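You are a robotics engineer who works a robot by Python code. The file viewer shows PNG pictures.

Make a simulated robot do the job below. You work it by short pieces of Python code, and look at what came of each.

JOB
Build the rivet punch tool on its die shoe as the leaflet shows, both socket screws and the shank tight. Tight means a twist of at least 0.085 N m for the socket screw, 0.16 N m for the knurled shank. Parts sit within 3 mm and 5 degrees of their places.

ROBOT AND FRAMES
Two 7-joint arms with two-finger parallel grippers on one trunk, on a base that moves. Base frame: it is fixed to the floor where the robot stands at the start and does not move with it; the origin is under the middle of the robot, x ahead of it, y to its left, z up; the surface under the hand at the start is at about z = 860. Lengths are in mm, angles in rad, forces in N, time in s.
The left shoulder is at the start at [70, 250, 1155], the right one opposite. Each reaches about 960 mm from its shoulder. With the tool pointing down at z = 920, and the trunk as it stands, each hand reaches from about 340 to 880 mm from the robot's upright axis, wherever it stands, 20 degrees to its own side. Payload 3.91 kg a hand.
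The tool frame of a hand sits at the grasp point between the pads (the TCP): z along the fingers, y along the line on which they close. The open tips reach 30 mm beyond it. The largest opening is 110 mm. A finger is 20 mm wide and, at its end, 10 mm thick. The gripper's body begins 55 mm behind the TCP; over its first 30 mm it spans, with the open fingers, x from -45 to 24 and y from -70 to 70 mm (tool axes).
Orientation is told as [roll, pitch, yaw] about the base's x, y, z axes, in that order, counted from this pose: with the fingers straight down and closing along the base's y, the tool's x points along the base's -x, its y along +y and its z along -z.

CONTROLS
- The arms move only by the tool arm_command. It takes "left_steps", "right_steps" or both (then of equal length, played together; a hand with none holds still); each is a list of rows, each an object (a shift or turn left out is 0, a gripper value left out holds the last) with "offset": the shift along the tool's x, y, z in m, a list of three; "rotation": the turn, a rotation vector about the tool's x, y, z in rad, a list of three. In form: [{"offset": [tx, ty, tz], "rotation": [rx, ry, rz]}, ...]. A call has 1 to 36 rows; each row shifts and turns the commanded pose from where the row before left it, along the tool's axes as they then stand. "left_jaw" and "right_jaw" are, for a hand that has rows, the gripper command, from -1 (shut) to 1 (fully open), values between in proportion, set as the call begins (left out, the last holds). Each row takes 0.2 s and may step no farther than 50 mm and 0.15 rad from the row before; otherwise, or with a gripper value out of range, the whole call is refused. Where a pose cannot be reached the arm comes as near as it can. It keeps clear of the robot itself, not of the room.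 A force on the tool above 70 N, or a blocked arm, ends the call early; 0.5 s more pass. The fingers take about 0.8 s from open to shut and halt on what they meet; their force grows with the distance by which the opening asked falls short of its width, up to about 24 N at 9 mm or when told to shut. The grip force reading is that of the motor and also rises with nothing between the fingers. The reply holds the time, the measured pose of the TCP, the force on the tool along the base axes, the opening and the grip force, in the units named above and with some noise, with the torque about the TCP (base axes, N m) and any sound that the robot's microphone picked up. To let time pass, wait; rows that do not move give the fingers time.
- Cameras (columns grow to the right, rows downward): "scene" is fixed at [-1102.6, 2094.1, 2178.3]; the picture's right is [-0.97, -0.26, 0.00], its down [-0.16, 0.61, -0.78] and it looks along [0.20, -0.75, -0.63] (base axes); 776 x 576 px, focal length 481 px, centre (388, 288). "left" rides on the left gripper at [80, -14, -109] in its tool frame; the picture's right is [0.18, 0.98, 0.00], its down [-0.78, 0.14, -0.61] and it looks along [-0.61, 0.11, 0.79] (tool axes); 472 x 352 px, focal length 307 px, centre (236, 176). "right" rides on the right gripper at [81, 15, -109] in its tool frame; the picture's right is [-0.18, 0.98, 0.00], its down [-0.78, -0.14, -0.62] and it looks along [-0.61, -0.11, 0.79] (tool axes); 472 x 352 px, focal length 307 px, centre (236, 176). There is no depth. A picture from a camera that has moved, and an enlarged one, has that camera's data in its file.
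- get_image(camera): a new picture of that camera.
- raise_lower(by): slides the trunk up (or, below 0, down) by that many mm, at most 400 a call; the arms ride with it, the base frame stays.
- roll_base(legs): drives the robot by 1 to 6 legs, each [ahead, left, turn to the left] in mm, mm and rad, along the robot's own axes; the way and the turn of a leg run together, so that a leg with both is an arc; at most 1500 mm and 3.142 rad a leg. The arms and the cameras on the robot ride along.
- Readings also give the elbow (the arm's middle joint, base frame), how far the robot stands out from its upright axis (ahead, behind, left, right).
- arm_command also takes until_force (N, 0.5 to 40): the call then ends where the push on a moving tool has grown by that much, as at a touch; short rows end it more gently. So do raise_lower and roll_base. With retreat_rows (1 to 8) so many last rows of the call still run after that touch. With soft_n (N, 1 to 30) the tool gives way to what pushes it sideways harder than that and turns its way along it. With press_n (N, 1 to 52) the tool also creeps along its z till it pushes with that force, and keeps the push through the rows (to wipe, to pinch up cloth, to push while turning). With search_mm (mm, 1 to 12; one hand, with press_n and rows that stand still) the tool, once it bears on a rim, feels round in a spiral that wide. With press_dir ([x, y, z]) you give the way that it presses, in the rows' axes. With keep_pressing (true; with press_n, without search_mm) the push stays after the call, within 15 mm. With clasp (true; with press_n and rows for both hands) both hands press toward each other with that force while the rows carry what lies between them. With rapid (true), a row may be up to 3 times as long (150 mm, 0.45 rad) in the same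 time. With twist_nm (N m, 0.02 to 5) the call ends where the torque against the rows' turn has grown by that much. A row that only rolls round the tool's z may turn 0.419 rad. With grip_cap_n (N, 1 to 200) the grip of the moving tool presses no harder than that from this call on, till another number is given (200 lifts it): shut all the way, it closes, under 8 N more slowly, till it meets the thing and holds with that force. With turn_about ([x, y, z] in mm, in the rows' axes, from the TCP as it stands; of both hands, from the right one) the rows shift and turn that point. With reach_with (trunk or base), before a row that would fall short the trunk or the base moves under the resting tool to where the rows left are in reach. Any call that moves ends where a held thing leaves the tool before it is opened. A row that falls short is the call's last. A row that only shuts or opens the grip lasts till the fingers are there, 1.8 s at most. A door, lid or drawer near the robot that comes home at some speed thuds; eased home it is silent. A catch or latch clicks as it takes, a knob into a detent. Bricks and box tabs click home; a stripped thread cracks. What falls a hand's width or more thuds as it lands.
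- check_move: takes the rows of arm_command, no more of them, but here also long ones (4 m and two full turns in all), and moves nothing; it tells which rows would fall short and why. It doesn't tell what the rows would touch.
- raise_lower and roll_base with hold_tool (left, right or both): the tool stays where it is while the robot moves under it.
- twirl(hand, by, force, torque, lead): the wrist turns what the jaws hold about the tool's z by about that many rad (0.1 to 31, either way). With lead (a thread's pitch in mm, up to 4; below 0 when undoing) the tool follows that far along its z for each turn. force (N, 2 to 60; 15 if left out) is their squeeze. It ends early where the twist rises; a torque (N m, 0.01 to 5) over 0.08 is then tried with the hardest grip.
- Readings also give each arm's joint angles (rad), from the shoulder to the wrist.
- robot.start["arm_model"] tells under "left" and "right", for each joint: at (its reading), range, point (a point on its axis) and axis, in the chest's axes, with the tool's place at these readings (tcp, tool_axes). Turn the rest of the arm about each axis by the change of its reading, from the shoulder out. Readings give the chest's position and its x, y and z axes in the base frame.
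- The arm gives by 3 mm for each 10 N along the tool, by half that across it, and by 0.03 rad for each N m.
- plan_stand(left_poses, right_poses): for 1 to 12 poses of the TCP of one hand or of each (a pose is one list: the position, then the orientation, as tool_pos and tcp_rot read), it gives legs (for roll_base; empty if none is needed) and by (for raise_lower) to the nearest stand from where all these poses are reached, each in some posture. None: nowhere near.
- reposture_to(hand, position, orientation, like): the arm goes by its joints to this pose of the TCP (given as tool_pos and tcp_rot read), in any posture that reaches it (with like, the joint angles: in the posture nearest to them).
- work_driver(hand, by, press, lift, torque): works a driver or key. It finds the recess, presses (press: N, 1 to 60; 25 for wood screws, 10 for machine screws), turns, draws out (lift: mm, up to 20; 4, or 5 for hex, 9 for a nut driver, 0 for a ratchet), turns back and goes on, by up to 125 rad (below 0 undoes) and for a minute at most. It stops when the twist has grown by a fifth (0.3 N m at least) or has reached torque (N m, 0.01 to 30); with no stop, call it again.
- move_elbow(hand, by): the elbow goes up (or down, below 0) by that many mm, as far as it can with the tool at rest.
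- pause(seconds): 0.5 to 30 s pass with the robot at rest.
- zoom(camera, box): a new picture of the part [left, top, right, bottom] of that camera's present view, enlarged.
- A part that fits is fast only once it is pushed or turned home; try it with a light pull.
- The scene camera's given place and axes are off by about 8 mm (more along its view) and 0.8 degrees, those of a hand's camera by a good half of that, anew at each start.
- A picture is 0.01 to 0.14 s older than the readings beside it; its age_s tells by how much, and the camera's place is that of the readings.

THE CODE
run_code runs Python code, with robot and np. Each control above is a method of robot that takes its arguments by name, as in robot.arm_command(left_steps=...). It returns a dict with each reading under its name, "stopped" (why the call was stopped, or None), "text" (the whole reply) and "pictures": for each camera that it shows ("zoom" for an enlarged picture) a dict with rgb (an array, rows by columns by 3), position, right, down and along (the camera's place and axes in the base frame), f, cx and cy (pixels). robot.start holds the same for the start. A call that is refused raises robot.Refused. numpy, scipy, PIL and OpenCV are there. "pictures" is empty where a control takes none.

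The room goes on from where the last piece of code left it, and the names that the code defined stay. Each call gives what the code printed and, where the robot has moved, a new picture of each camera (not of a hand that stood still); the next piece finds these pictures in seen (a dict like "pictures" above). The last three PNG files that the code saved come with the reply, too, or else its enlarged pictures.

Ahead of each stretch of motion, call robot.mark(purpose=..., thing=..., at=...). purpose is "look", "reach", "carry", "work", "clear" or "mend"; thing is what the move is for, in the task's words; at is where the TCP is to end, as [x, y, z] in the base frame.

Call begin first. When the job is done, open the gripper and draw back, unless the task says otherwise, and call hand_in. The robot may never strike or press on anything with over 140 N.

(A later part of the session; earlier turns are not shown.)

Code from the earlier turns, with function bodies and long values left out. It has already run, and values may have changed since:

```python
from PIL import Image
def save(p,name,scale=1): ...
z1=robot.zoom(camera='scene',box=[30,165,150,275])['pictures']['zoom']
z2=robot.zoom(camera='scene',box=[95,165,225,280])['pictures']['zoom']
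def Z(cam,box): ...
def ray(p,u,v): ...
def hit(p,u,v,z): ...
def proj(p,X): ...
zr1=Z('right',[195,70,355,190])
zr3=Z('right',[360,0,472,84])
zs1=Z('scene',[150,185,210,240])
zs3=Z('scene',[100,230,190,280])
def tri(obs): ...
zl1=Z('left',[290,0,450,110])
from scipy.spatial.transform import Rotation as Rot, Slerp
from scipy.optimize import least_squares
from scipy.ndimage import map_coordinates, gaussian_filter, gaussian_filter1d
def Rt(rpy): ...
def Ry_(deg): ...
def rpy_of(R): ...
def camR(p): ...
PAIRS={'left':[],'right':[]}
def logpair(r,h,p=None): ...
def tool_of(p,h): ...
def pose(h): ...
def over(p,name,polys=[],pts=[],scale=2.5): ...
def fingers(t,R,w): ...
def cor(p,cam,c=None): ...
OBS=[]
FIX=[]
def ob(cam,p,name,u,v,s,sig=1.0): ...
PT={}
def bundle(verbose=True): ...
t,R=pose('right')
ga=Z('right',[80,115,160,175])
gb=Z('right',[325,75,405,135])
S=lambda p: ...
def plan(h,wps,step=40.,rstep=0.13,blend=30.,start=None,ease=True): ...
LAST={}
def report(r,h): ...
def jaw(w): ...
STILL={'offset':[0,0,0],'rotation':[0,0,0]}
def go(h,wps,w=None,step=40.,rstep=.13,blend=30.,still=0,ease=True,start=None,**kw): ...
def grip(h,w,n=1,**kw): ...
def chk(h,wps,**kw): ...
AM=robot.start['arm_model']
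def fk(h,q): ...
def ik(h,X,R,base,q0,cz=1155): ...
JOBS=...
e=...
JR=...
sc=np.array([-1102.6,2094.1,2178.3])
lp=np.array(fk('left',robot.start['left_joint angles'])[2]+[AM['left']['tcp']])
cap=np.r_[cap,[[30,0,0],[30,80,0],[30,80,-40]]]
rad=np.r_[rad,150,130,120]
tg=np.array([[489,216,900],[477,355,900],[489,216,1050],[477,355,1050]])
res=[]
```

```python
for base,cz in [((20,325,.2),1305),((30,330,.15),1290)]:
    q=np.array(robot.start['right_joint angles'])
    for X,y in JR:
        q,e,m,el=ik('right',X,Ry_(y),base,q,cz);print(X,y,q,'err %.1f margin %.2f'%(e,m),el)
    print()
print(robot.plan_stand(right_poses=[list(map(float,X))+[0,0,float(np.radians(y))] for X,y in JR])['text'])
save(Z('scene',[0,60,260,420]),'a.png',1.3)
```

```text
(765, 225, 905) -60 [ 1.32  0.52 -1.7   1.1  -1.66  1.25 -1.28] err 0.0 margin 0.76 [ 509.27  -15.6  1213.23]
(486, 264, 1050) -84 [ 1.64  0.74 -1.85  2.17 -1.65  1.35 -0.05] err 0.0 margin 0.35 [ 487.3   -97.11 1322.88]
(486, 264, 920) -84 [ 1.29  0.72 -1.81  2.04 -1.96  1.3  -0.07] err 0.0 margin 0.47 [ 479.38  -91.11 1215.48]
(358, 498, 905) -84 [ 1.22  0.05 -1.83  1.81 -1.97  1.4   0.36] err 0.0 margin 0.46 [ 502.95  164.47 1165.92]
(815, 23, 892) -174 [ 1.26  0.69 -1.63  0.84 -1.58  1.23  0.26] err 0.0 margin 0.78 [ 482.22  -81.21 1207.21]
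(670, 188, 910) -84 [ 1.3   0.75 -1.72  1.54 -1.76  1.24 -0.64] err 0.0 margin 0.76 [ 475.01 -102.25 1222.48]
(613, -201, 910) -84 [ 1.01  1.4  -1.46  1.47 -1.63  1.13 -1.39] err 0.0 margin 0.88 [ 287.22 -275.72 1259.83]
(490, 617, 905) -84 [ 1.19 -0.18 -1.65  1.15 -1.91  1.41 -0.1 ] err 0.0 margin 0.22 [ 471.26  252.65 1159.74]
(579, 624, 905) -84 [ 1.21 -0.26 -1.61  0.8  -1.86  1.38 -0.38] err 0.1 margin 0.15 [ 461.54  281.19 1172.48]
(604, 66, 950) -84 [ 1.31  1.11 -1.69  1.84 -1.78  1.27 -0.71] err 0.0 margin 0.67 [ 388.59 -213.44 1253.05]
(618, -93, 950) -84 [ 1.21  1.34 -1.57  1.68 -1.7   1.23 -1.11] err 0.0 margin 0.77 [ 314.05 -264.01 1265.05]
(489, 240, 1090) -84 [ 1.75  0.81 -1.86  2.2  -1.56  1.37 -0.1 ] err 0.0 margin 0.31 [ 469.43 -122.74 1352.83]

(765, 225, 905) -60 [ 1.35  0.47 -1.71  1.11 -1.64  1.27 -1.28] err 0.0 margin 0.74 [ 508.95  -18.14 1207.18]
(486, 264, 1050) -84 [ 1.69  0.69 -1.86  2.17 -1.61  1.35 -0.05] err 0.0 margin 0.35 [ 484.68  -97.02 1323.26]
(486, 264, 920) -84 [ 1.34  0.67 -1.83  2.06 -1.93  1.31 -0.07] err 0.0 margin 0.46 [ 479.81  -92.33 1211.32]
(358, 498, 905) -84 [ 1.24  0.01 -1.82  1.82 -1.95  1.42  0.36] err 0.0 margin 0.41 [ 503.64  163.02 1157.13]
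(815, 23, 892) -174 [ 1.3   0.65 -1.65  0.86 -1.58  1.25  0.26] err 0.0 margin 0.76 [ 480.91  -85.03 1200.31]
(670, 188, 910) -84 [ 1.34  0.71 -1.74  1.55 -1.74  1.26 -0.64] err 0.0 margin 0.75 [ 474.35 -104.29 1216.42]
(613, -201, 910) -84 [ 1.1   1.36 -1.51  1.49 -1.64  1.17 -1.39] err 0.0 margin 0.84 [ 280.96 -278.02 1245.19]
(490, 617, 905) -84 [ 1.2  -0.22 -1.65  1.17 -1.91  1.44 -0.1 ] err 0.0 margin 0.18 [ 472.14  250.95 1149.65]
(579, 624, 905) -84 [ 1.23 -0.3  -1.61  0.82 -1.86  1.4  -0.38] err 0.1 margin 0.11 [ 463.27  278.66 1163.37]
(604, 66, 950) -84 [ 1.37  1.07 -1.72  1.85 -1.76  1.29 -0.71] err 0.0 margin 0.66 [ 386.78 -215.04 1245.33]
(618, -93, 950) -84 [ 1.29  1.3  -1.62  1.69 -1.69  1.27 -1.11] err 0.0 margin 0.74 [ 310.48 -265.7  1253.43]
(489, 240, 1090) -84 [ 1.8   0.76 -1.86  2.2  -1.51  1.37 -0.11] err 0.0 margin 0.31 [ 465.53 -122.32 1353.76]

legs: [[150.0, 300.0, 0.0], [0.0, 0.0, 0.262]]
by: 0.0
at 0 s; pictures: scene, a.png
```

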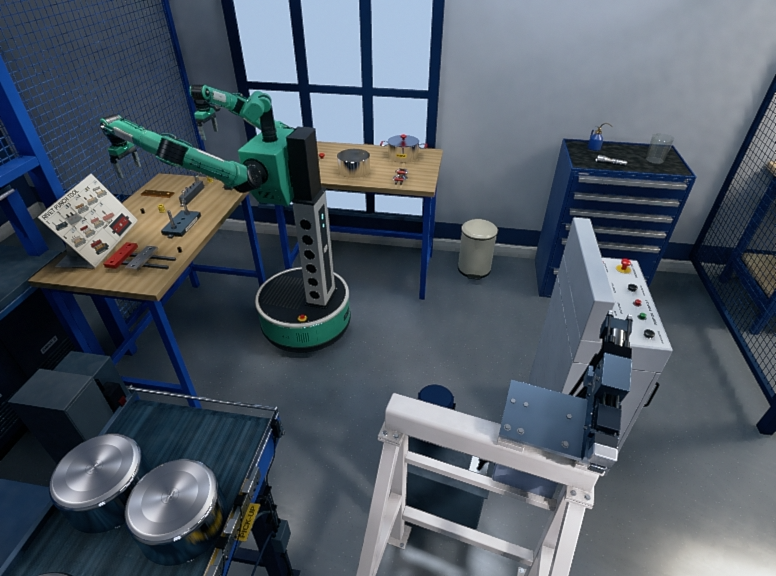

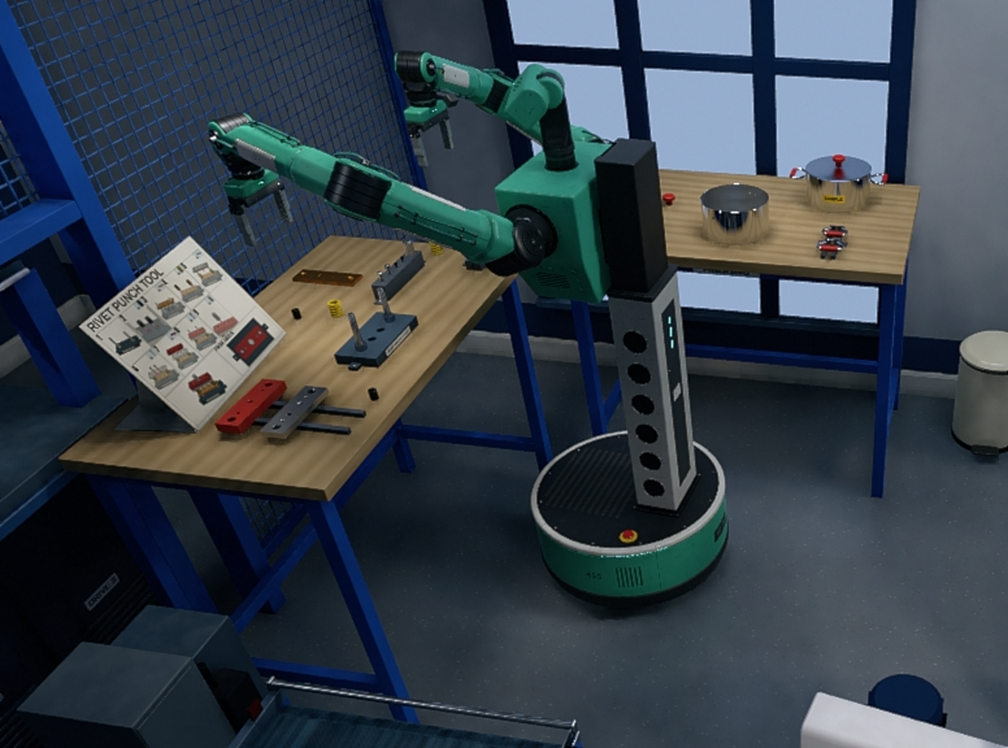

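```python
zs4=Z('scene',[120,180,190,232])
robot.mark(purpose='reach',thing='die button',at=[765,225,905])
r=robot.roll_base(legs=[[55,320,0.22]]);report(r,'right');print(r['robot x, y, heading'])
def tiles(h,boxes): return [Z(h,b) for b in boxes]
def ZX(h,X,wmm=60,n=1):
    """enlarged picture round the base-frame point X, about wmm wide"""
    p=cor(robot.get_image(camera=h)['pictures'][h],h);u,v=proj(p,X);H_,W_=p['rgb'].shape[:2]
    w=min(max(wmm*p['f']/((np.array(X)-p['position'])@p['along']),W_/6.),W_);hh=w*H_/W_
    l=float(np.clip(u-w/2,0,W_-w));tp=float(np.clip(v-hh/2,0,H_-hh))
    box=[int(round(l)),int(round(tp)),int(round(l+w)),int(round(tp+hh))]
    ps=[Z(h,box) for i in range(n)];q=ps[0]
    if n>1: q['rgb']=np.round(np.mean([a['rgb'] for a in ps],0)).astype('uint8')
    return q
v1=ZX('right',(484,285,900),260);v1a=ZX('right',(489,216,979),60);v1b=ZX('right',(477,355,979),60);v1c=ZX('right',(484,285,887),60);v1d=ZX('right',(670,188,897),60);v1e=ZX('right',(579,624,895),200)
r=robot.raise_lower(by=150,hold_tool='right');report(r,'right');print(r['robot x, y, heading'])
over(cor(v1,'right'),'a.png',pts=[PT['postR'],PT['holeR'],PT['shoeFR']])
```

```text
right t=2.8 pose [ 438.07  376.53 1251.54] [-0.13  0.07 13.38] read [438.6, 377.3, 1252.5] F [0.9, 0.0, -0.2] M [0.0, -0.01, 0.0] w 109.7 g 0.0 stop: None
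   q [1.878, 0.361, -1.108, 1.847, -1.098, 2.011, -1.48] elbow [523.2, 54.2, 1276.2] chest [22.4, 323.8, 1154.3]
[17.7, 319.3, 0.24]
right t=5.7 pose [ 437.55  377.13 1251.9 ] [-0.23  0.05 13.36] read [438.6, 376.8, 1252.8] F [0.3, -0.2, 0.2] M [0.01, 0.01, -0.02] w 109.7 g 0.1 stop: None
   q [1.651, 0.426, -1.253, 2.07, -1.333, 1.841, -1.452] elbow [538.5, 32.4, 1341.0] chest [20.4, 323.8, 1303.7]
[17.7, 319.2, 0.238]
at 6 s; pictures: scene, right, left, a.png
```

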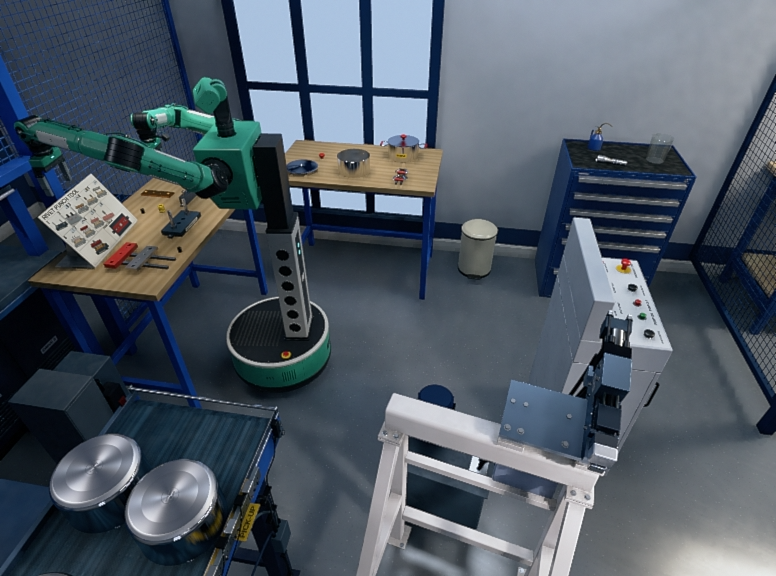

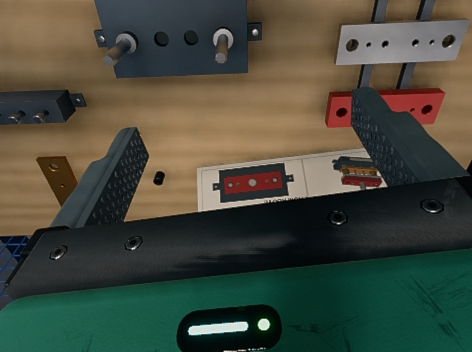

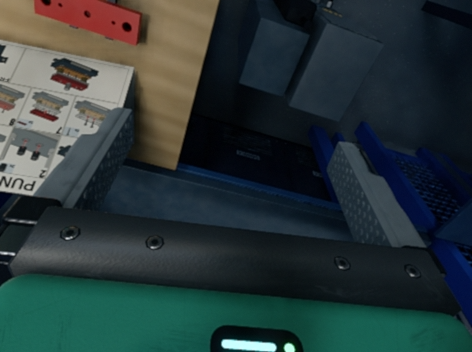

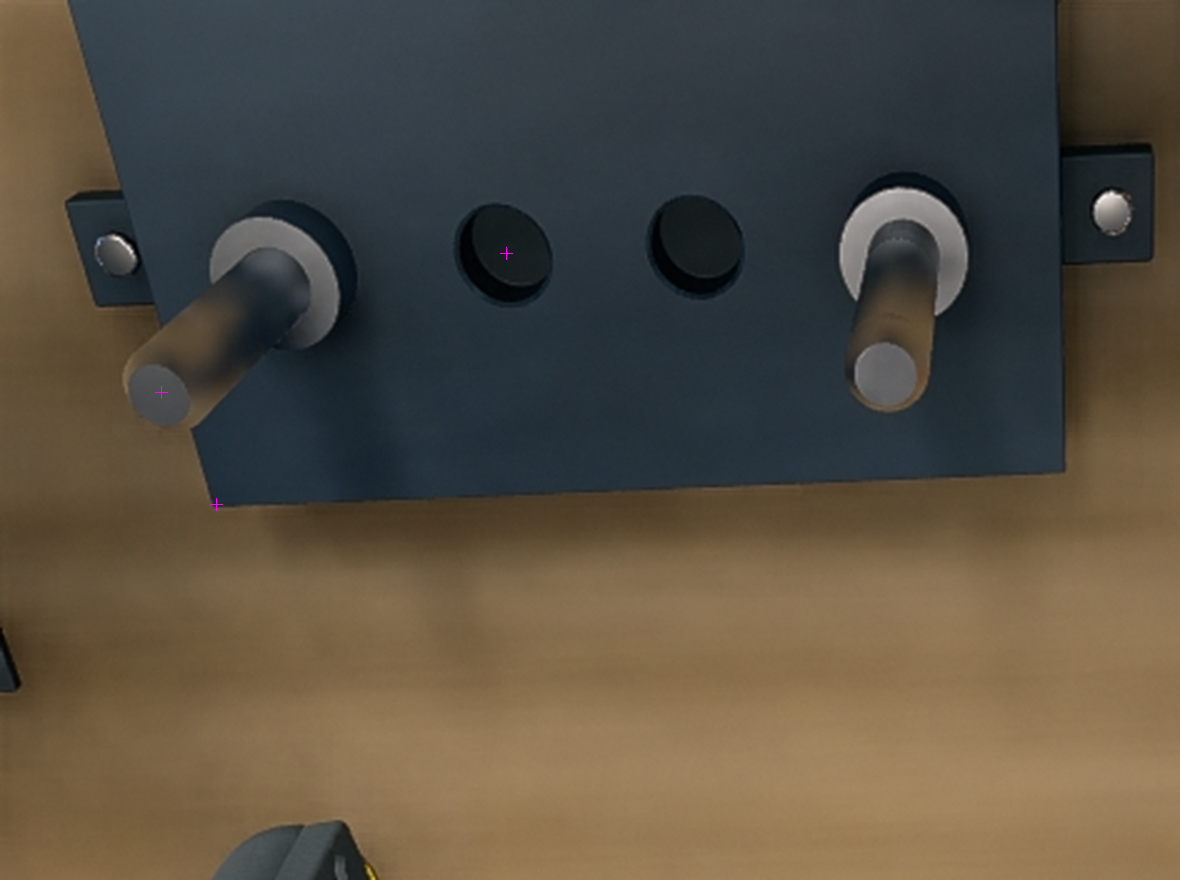

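```python
def circ(X,r,n=73,R=None):
    a=np.linspace(0,2*np.pi,n);c=np.stack([r*np.cos(a),r*np.sin(a),0*a],1)
    return np.array(X)+(c if R is None else c@R.T)
def fitc(p,cam,X,r,win=1.5,arc=None,sign=0,it=3,fixr=False,R=None):
    pc=cor(p,cam);im=np.sqrt(gaussian_filter(p['rgb'].astype(float),(.8,.8,0))+4);X=np.array(X,float)
    R=np.eye(3) if R is None else R
    a=np.linspace(0,2*np.pi,120,endpoint=False) if arc is None else np.concatenate([np.radians(np.arange(s,e,2.)) for s,e in arc])
    D2=np.stack([np.cos(a),np.sin(a)],1);D=np.c_[D2,0*a]@R.T
    for k in range(it):
        rs=np.linspace(r-win,r+win,81);W=X+D[:,None,:]*rs[None,:,None];q=proj(pc,W)
        ok=((q[...,0]>1)&(q[...,0]<im.shape[1]-1)&(q[...,1]>1)&(q[...,1]<im.shape[0]-1)).all(1)
        pr=np.stack([map_coordinates(im[...,c],[q[...,1]-.5,q[...,0]-.5],order=3,mode='nearest') for c in range(3)],-1)
        g=np.gradient(pr,axis=1);g=np.linalg.norm(g,axis=-1) if sign==0 else sign*g.sum(-1)
        e=(D2*rs[g.argmax(1)][:,None])[ok]
        s=least_squares(lambda x:np.linalg.norm(e-x[:2],axis=1)-(r if fixr else x[2]),[0,0,r],loss='cauchy',f_scale=max(.08,win/6))
        X=X+R@np.r_[s.x[:2],0];r=r if fixr else s.x[2];win=max(win*.55,.35)
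    return X,r,np.median(abs(s.fun)),proj(pc,X)
DRAW={}
def meas(p,cam,name,X,r,sig=None,add=True,**kw):
    X,r,e,uv=fitc(p,cam,X,r,**kw);print('%-8s'%name,X,'dia %.2f fit %.3f'%(2*r,e))
    DRAW.setdefault(id(p),[]).append(circ(X,r,R=kw.get('R')))
    if add:
        d=np.linalg.norm(X-p['position']);OBS[:]=[o for o in OBS if not(o[1] is p and o[2]==name)]
        OBS.append((cam,p,name,uv[0],uv[1],sig or np.hypot(.25,.12*p['f']/d)))
    return X,r
def sheet(ps,name,cam='right',cols=2,scale=1.5):
    ims=[over(cor(p,cam),'/tmp/x.bmp',DRAW.get(id(p),[]),scale=scale) for p in ps];w,h=ims[0].size
    S_=Image.new('RGB',(w*min(cols,len(ims)),h*((len(ims)+cols-1)//cols)))
    for i,im in enumerate(ims): S_.paste(im,(w*(i%cols),h*(i//cols)))
    S_.save(name)
Rc=lambda p:cor(p,'right')
meas(v1a,'right','postR',hit(Rc(v1),159/2.5,395/2.5,979.5),5.5,win=1)
meas(v1b,'right','postL',hit(Rc(v1),885/2.5,374/2.5,979.5),5.5,win=1)
v2a=ZX('right',(484,285,887),90)
meas(v2a,'right','holeR',hit(Rc(v1),503/2.5,255/2.5,887.3),11,win=1.2)
meas(v2a,'right','holeL',hit(Rc(v1),696/2.5,248/2.5,887.3),11,win=1.2)
v2b=ZX('right',(765,225,880),60);v2c=ZX('right',(606,46,931),60);v2d=ZX('right',(490,617,888),230);v2e=ZX('right',(573,693,895),60);v2f=ZX('right',(800,20,870),150)
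sheet([v1a,v1b,v2a,v2b,v2c,v2e],'a.png');save(v2d,'b.png',2.5);save(v2f,'c.png',2)
```

```text
postR    [490.51 215.64 979.5 ] dia 11.54 fit 0.018
postL    [479.71 353.98 979.5 ] dia 11.77 fit 0.010
holeR    [485.87 263.85 887.3 ] dia 20.85 fit 0.093
holeL    [481.78 307.34 887.3 ] dia 20.93 fit 0.106
at 6 s; pictures: a.png, b.png, c.png
```

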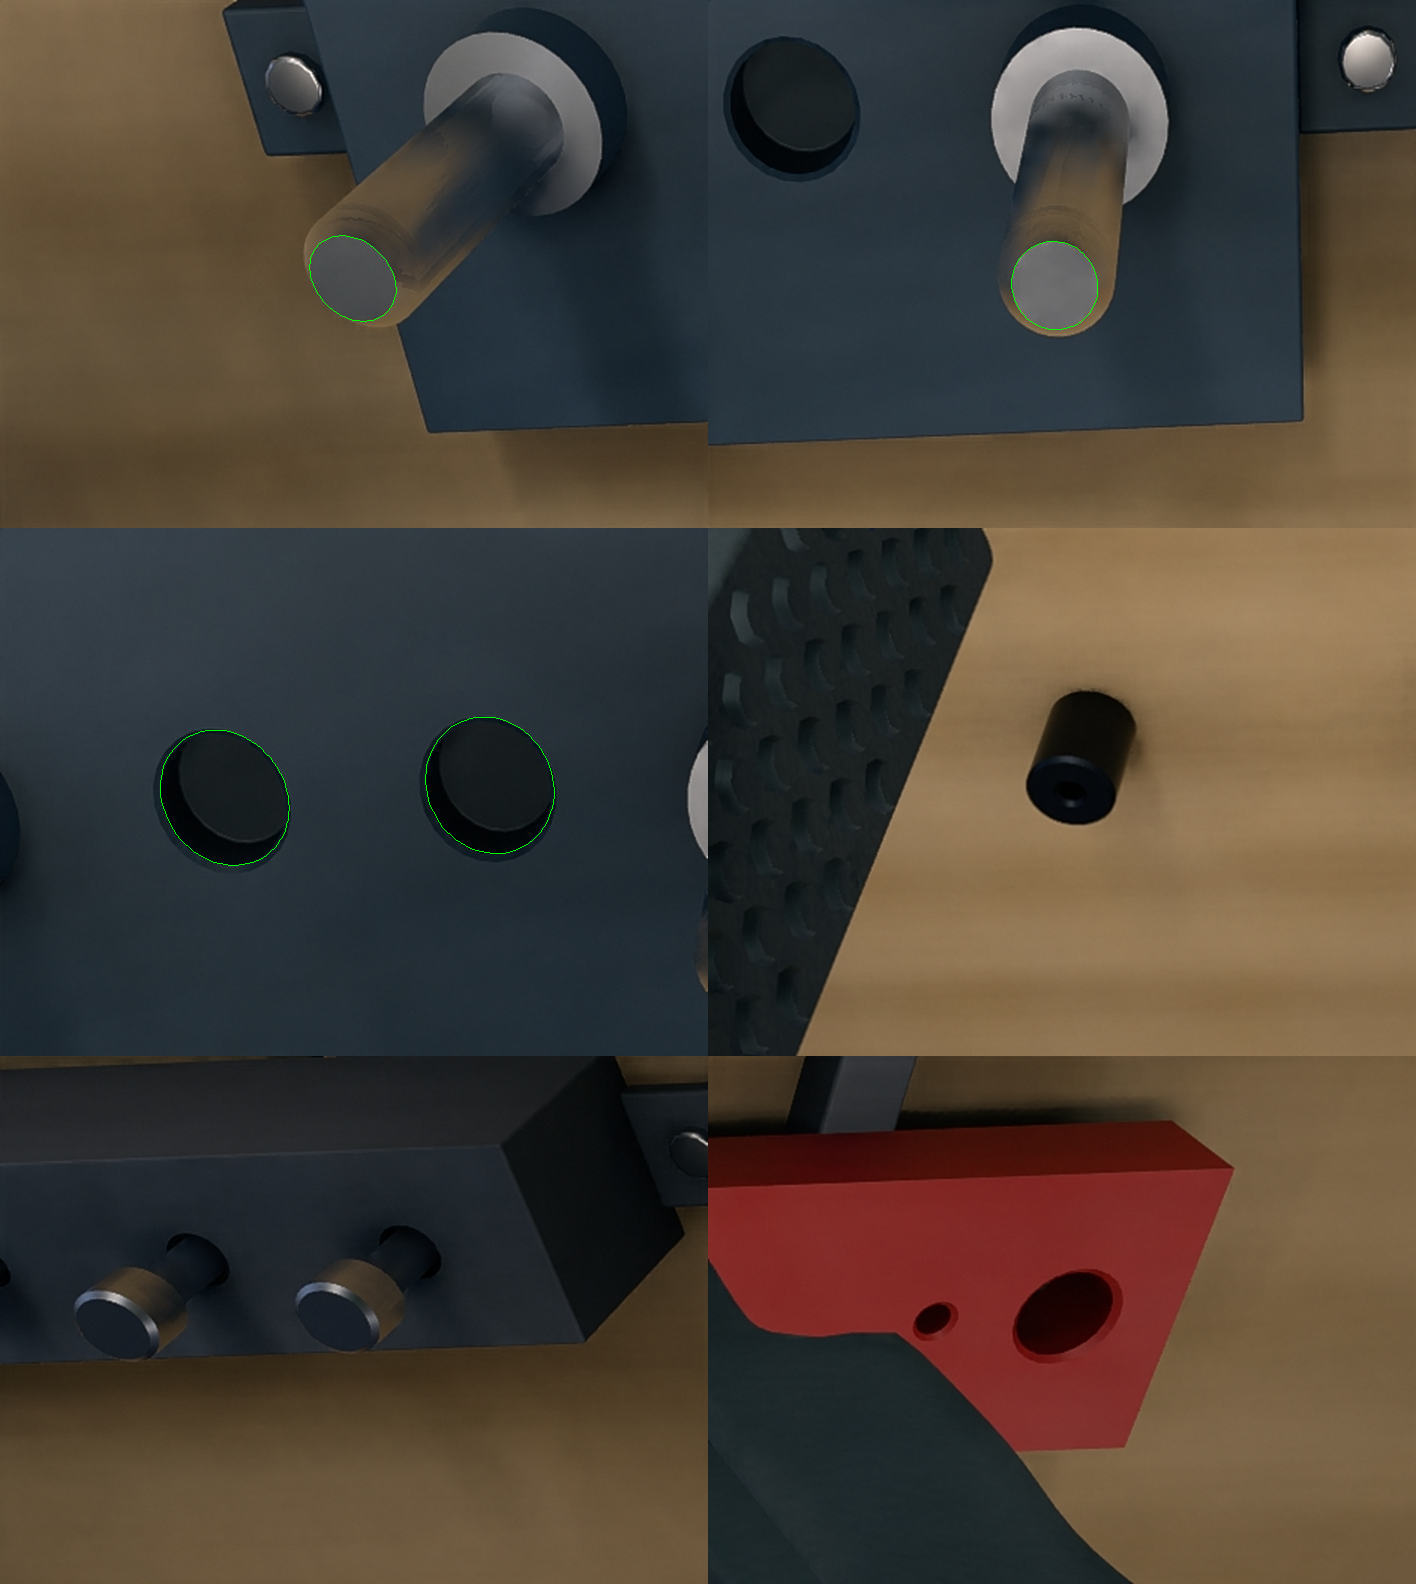

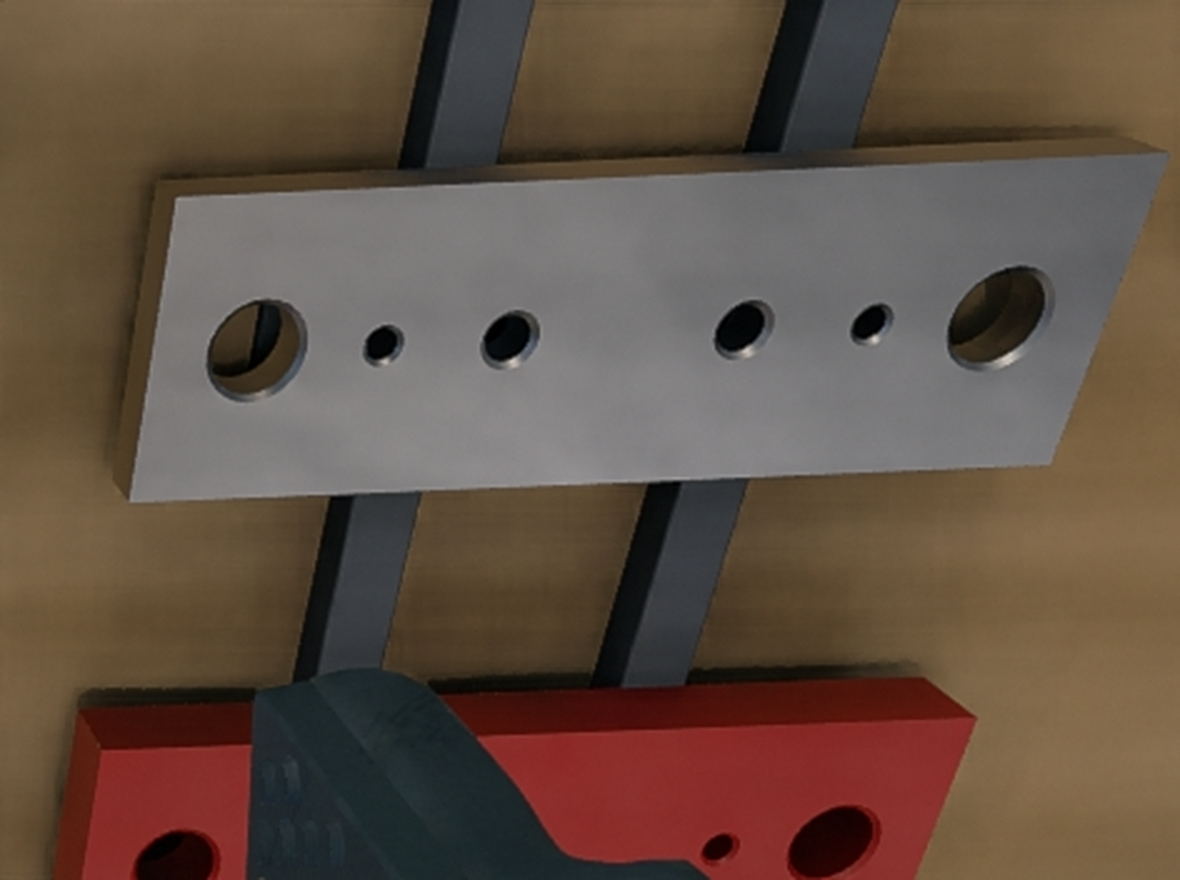

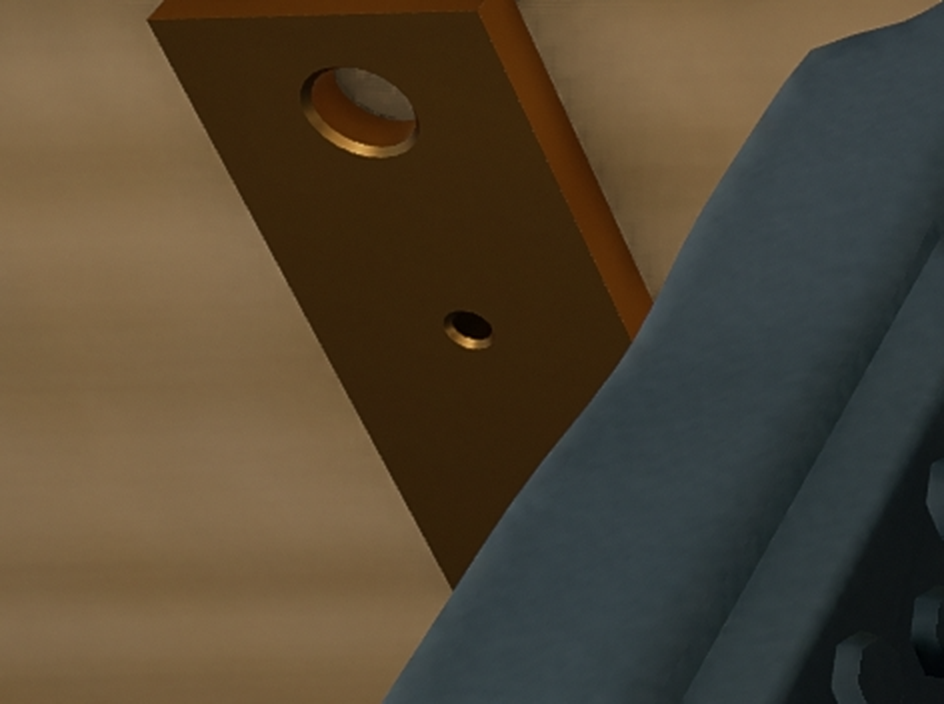

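```python
def S2(i,u,v,cols=2): return (u-708*(i%cols))/1.5,(v-528*(i//cols))/1.5
meas(zr3,'right','postR',hit(Rc(zr3),1109/2.5,415/2.5,979.5),5.8,win=1)
meas(zr3,'right','holeR',hit(Rc(zr3),1098/2.5,124/2.5,887.3),10.4,win=1)
ob('right',v1a,'shoeFR',428,432,1.5);ob('right',v1b,'shoeFL',1303-708,420,1.5);ob('scene',zs1,'shoeFL',276,717,1.5)
ob('scene',zs1,'postL',402,407,1.5);ob('scene',zs1,'holeL',564,599,1.5)
meas(v2c,'right','punch1',hit(Rc(v2c),*S2(4,334,1321),931.7),6.4,win=1);meas(v2c,'right','punch2',hit(Rc(v2c),*S2(4,114,1328),931.7),6.4,win=1)
meas(zr1,'right','punch1',hit(Rc(zr1),969/2.5,401/2.5,931.7),6.4,win=1);meas(zr1,'right','punch2',hit(Rc(zr1),784/2.5,445/2.5,931.7),6.4,win=1)
ob('right',v2c,'rackNL',*S2(4,501,1146),1);ob('right',v2c,'rackFL',*S2(4,585,1342),1)
ob('right',v2e,'redL',*S2(5,1068,1316),1)
ob('right',v2e,'redNL',*S2(5,1235,1167),1);ob('left',zl1,'redNL',1022,373,2.5);ob('scene',zs3,'redNL',187,560,1.5)
ob('right',v2f,'brownN',360,112,2)
ob('right',v2b,'btnA',*S2(3,1071,792),1);ob('scene',z2,'btnA',447,332,1.5)
for n,a,b in [('stR',(646,346),(257,350)),('stL',(428,567),(1001,318)),('stpR',(572,420),(511,339)),('stpL',(505,489),(744,329))]:
    ob('scene',zs3,n,*a,1.5);ob('right',v2d,n,*b,2.5)
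bundle()
X=PT['btnA'];over(Rc(v2b),'a.png',[circ(X,10),circ([X[0],X[1],861],10)])
for h in PAIRS: print(h,np.array([a for a,b in PAIRS[h]]))
```

```text
postR    [490.03 216.19 979.5 ] dia 11.73 fit 0.027
holeR    [485.62 263.29 887.3 ] dia 20.45 fit 0.073
punch1   [604.92  65.48 931.7 ] dia 11.80 fit 0.027
punch2   [608.61  25.67 931.7 ] dia 11.83 fit 0.035
punch1   [603.83  66.33 931.7 ] dia 14.10 fit 0.065
punch2   [607.75  26.13 931.7 ] dia 13.22 fit 0.141
left [-0.48 -2.38 -7.46] [0.16 0.01 0.28] sd [0.6  0.81 0.86] [0.24 0.11 0.06]
right [-3.77  4.92  0.28] [-0.37 -0.23  0.2 ] sd [0.41 0.67 0.78] [0.19 0.08 0.02]
scene [ 4.58 -4.73  6.89] [ 0.15 -0.14  0.07] sd [4.98 6.25 6.88] [0.1  0.13 0.16]
brownN [746.49  19.11 869.85] sd [1.75 0.98 1.24] res s0.6 r0.5 r0.6
btnA [761.08 229.4  884.71] sd [2.31 1.05 2.09] res r0.1 s0.3
holeL [482.07 308.39 887.42] sd [1.31 0.58 1.15] res r0.1 s0.4
holeR [486.37 264.79 886.86] sd [1.32 0.61 0.91] res s1.3 r0.9 r0.6
leafBL [652.47 716.88 866.96] sd [1.81 1.16 1.76] res s0.4 l0.3
leafBR [737.5  306.52 862.83] sd [2.1  0.95 2.03] res s0.2 l0.1
postL [478.21 354.91 985.12] sd [1.02 0.47 1.08] res r0.1 s0.4
postR [490.47 216.83 979.91] sd [1.03 0.56 0.82] res s1.4 r0.5 r0.2
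punch1 [604.7   67.18 931.73] sd [1.26 0.66 0.88] res s0.5 r0.6 r1.1
punch2 [608.78  27.02 931.09] sd [1.27 0.65 0.92] res s0.6 r0.0 r0.2
rackFL [622.11  93.62 904.6 ] sd [1.41 0.78 1.  ] res s0.6 r0.3 r0.2
rackNL [583.04  90.21 904.87] sd [1.36 0.75 0.98] res s1.1 r0.8 r0.7
rackNR [ 601.99 -117.27  904.14] sd [1.68 0.91 1.41] res s0.6 r0.7
redC [578.25 625.09 896.17] sd [1.51 0.85 1.44] res s0.3 l0.3
redL [571.97 694.35 896.24] sd [1.48 0.92 1.45] res s0.4 l0.4 r0.5
redNL [542.24 711.2  896.64] sd [1.44 0.94 1.44] res r0.2 l0.6 s0.5
redR [584.44 555.45 896.14] sd [1.5  0.75 1.4 ] res s0.4 l0.4
shank [619.48 -92.2  945.26] sd [1.57 0.85 1.35] res s0.2 r0.2
shoeFL [529.48 394.79 887.25] sd [1.39 0.61 1.2 ] res r0.1 s0.1
shoeFR [548.12 187.83 887.58] sd [1.37 0.69 0.91] res s1.1 r0.6 r0.5
spr1 [670.71 188.71 897.35] sd [1.71 1.15 1.43] res s0.1 l0.1
stL [467.77 684.34 888.42] sd [1.38 0.87 1.44] res s0.2 r0.2
stR [480.54 545.62 888.14] sd [1.38 0.69 1.35] res s0.2 r0.1
stpL [472.18 636.79 888.24] sd [1.38 0.79 1.41] res s0.2 r0.2
stpR [476.35 593.5  888.1 ] sd [1.38 0.74 1.38] res s0.6 r0.6
tabFL [612.   115.01 863.9 ] sd [1.55 0.83 0.99] res s0.8 l0.1 r0.8
fix res [ 0.09 -0.62  0.01  0.49  0.11 -0.28 -0.45  0.28 -0.28 -0.3  -0.04  0.15  0.24 -0.38  0.15  0.8 ]
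left [[  79.63  -15.64 -109.7 ]]
right [[  82.02   16.3  -108.24]
 [  82.22   14.59 -107.7 ]
 [  82.5    15.99 -107.7 ]]
at 6 s; pictures: a.png
```

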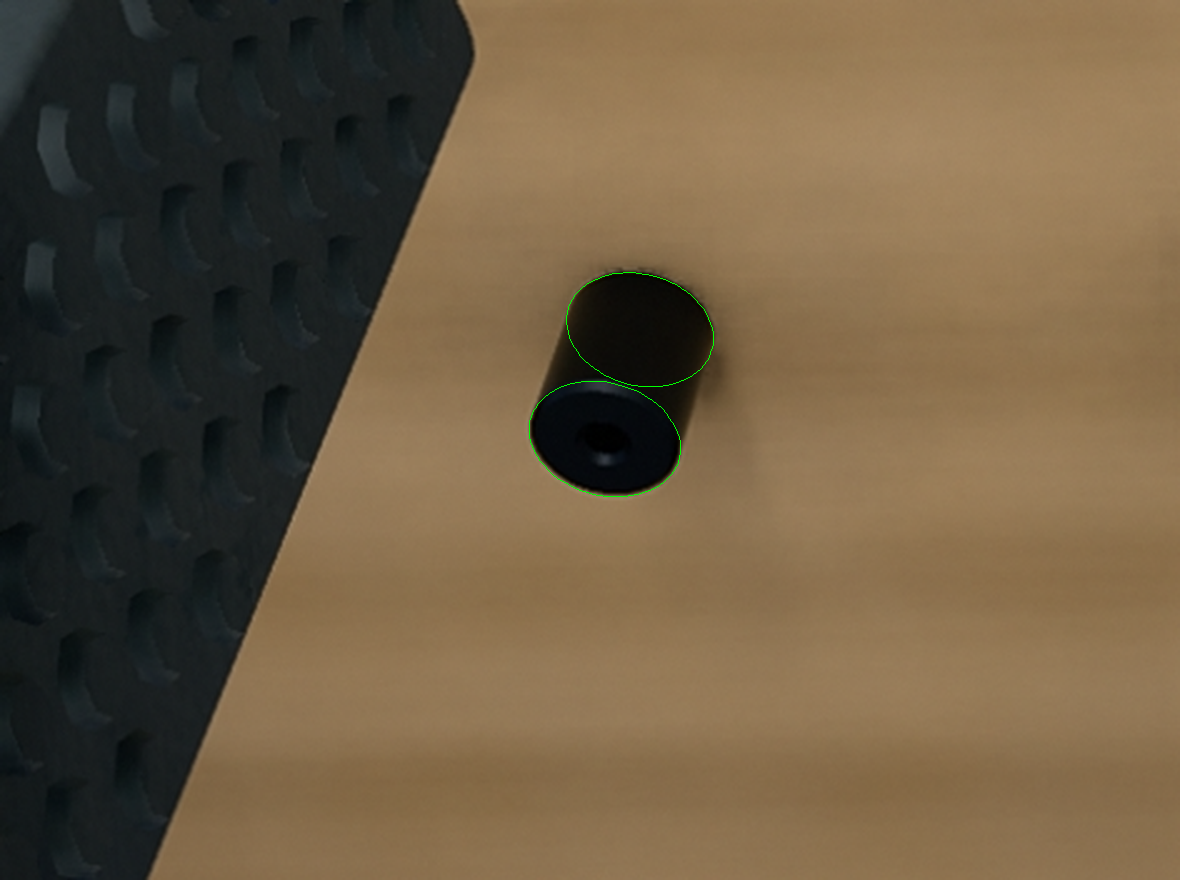

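```python
h='right'
robot.mark(purpose='reach',thing='die button',at=[761,229,906])
r=go(h,[((755,229,1040),Ry_(-60)),((761,229,965),Ry_(-60))],w=44,blend=35,still=1)
v3a=ZX(h,PT['btnA'],70);v3b=ZX(h,PT['spr1'],60);v3c=ZX(h,PT['brownN'],90);v3d=ZX(h,PT['punch1'],80)
t,R=pose(h)
X=PT['btnA'];DRAW[id(v3a)]=[circ(X,10),circ([X[0],X[1],861],10)]+fingers(t,R,r['right_width'])
DRAW[id(v3b)]=[circ(PT['spr1'],17)];DRAW[id(v3c)]=[circ(PT['brownN'],9.5)];DRAW[id(v3d)]=[circ(PT['punch1'],6)]
sheet([v3a,v3b,v3c,v3d],'a.png')
save(ZX('scene',t+[0,0,30],300),'b.png',1.3)
```

```text
right t=9.7 pose [759.37 227.79 966.57] [ -0.1    0.18 -59.88] read [760.9, 228.4, 965.7] F [0.6, -0.6, -0.4] M [-0.01, 0.02, 0.02] w 43.6 g 0.0 stop: None
   q [1.347, 0.627, -1.58, 1.267, -1.702, 1.381, -1.21] elbow [510.7, -44.5, 1227.7] chest [21.6, 323.5, 1304.5]
   > right joints allow a turn about the tool's z of: [4.189, -1.745]
at 10 s; pictures: scene, right, a.png, b.png
```

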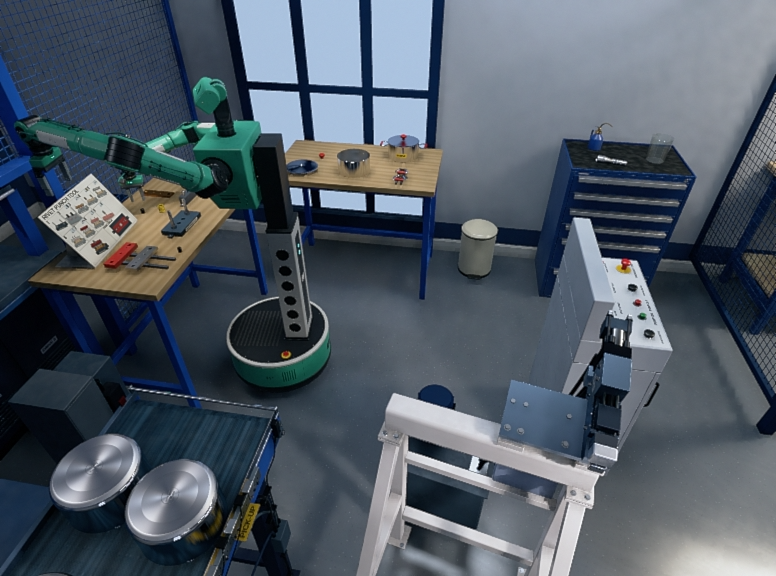

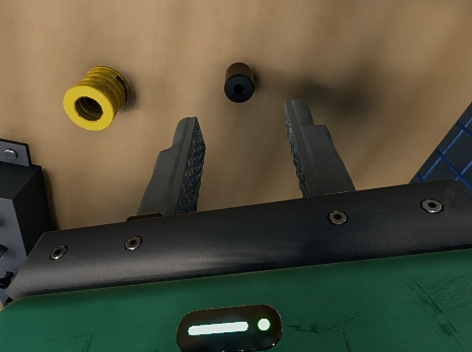

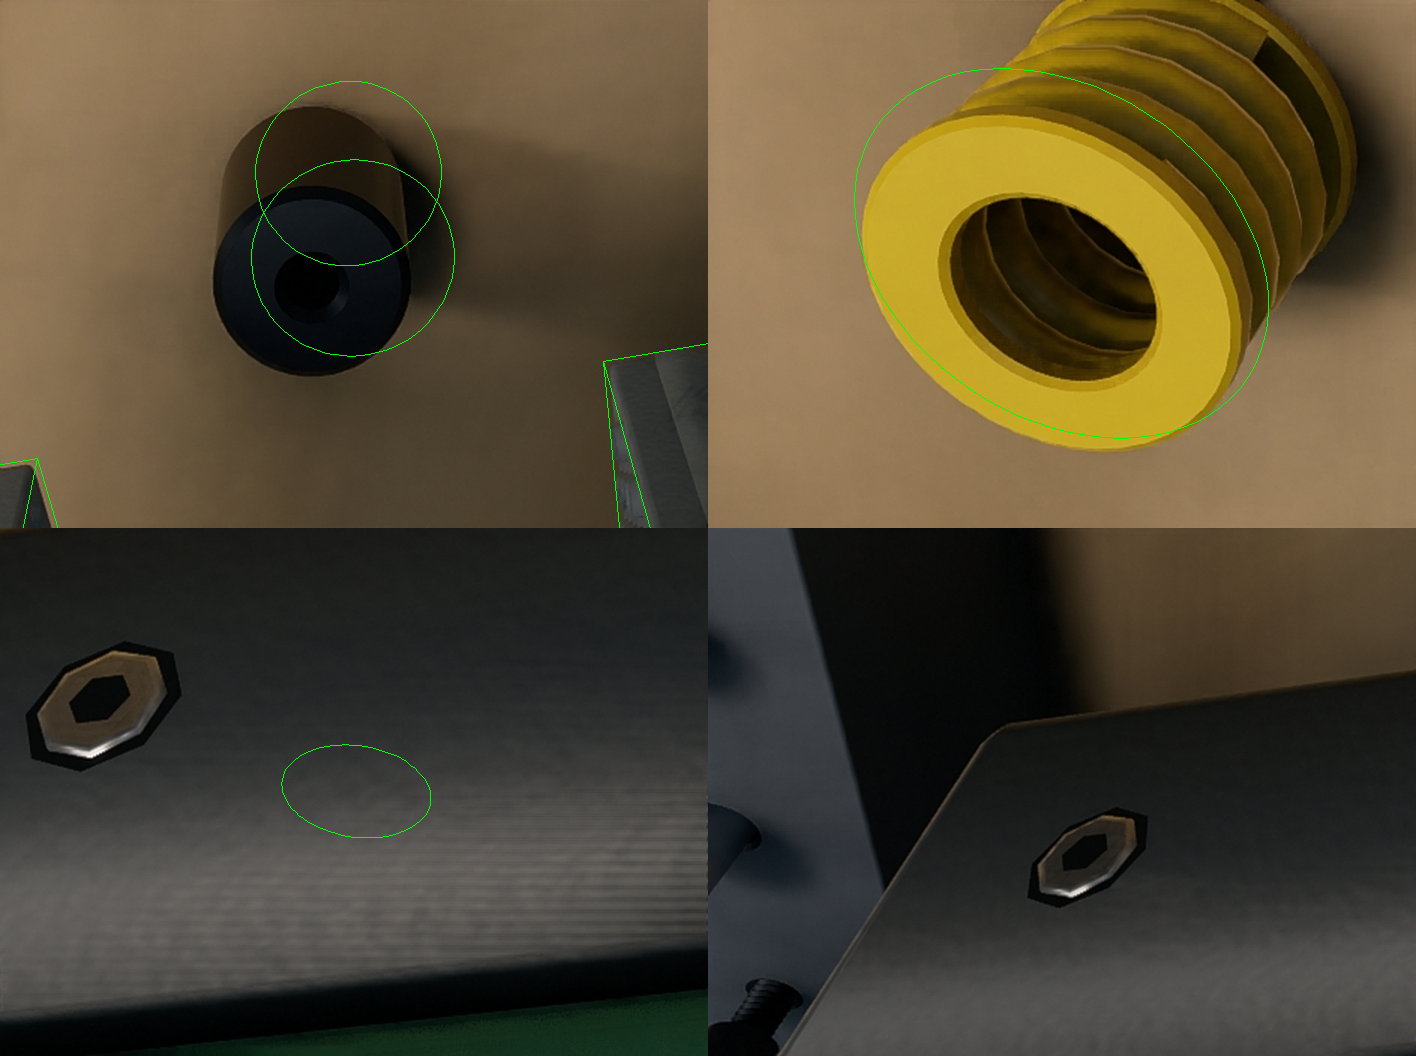

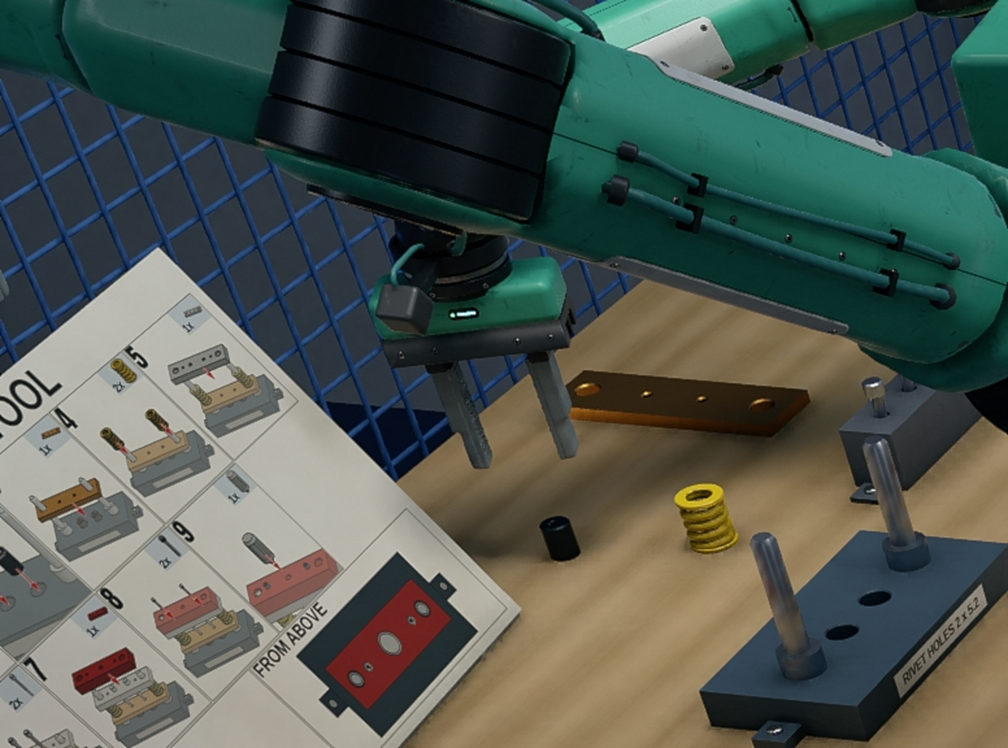

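```python
DRAW.clear()
meas(v3a,h,'btnA',hit(Rc(v3a),312/1.5,287/1.5,885),3.7,win=.5)
meas(v3b,h,'spr1',hit(Rc(v3b),*S2(1,1050,292),897),15.3,win=.7,sign=-1)
v3e=ZX(h,PT['tabFL'],70)
v3f=Z(h,[155,100,235,160]);v3g=Z(h,[255,85,335,145])
s3=ZX('scene',t-[0,0,30],100,n=4)
DRAW[id(v3f)]=DRAW[id(v3g)]=fingers(t,R,43.8)
sheet([v3a,v3b,v3f,v3g],'a.png')
over(Rc(v3e),'b.png',pts=[PT['tabFL'],PT['rackFL']])
q=dict(s3);u,v=proj(S(s3),t-[0,0,30]).astype(int);q['rgb']=s3['rgb'][v-90:v+90,u-110:u+160];q['cx']-=u-110;q['cy']-=v-90;s3c=q
over(S(q),'c.png',fingers(t,R,43.8),scale=5)
```

```text
btnA     [758.17 225.52 885.  ] dia 7.46 fit 0.009
spr1     [669.6  184.95 897.  ] dia 30.35 fit 0.032
at 10 s; pictures: a.png, b.png, c.png
```

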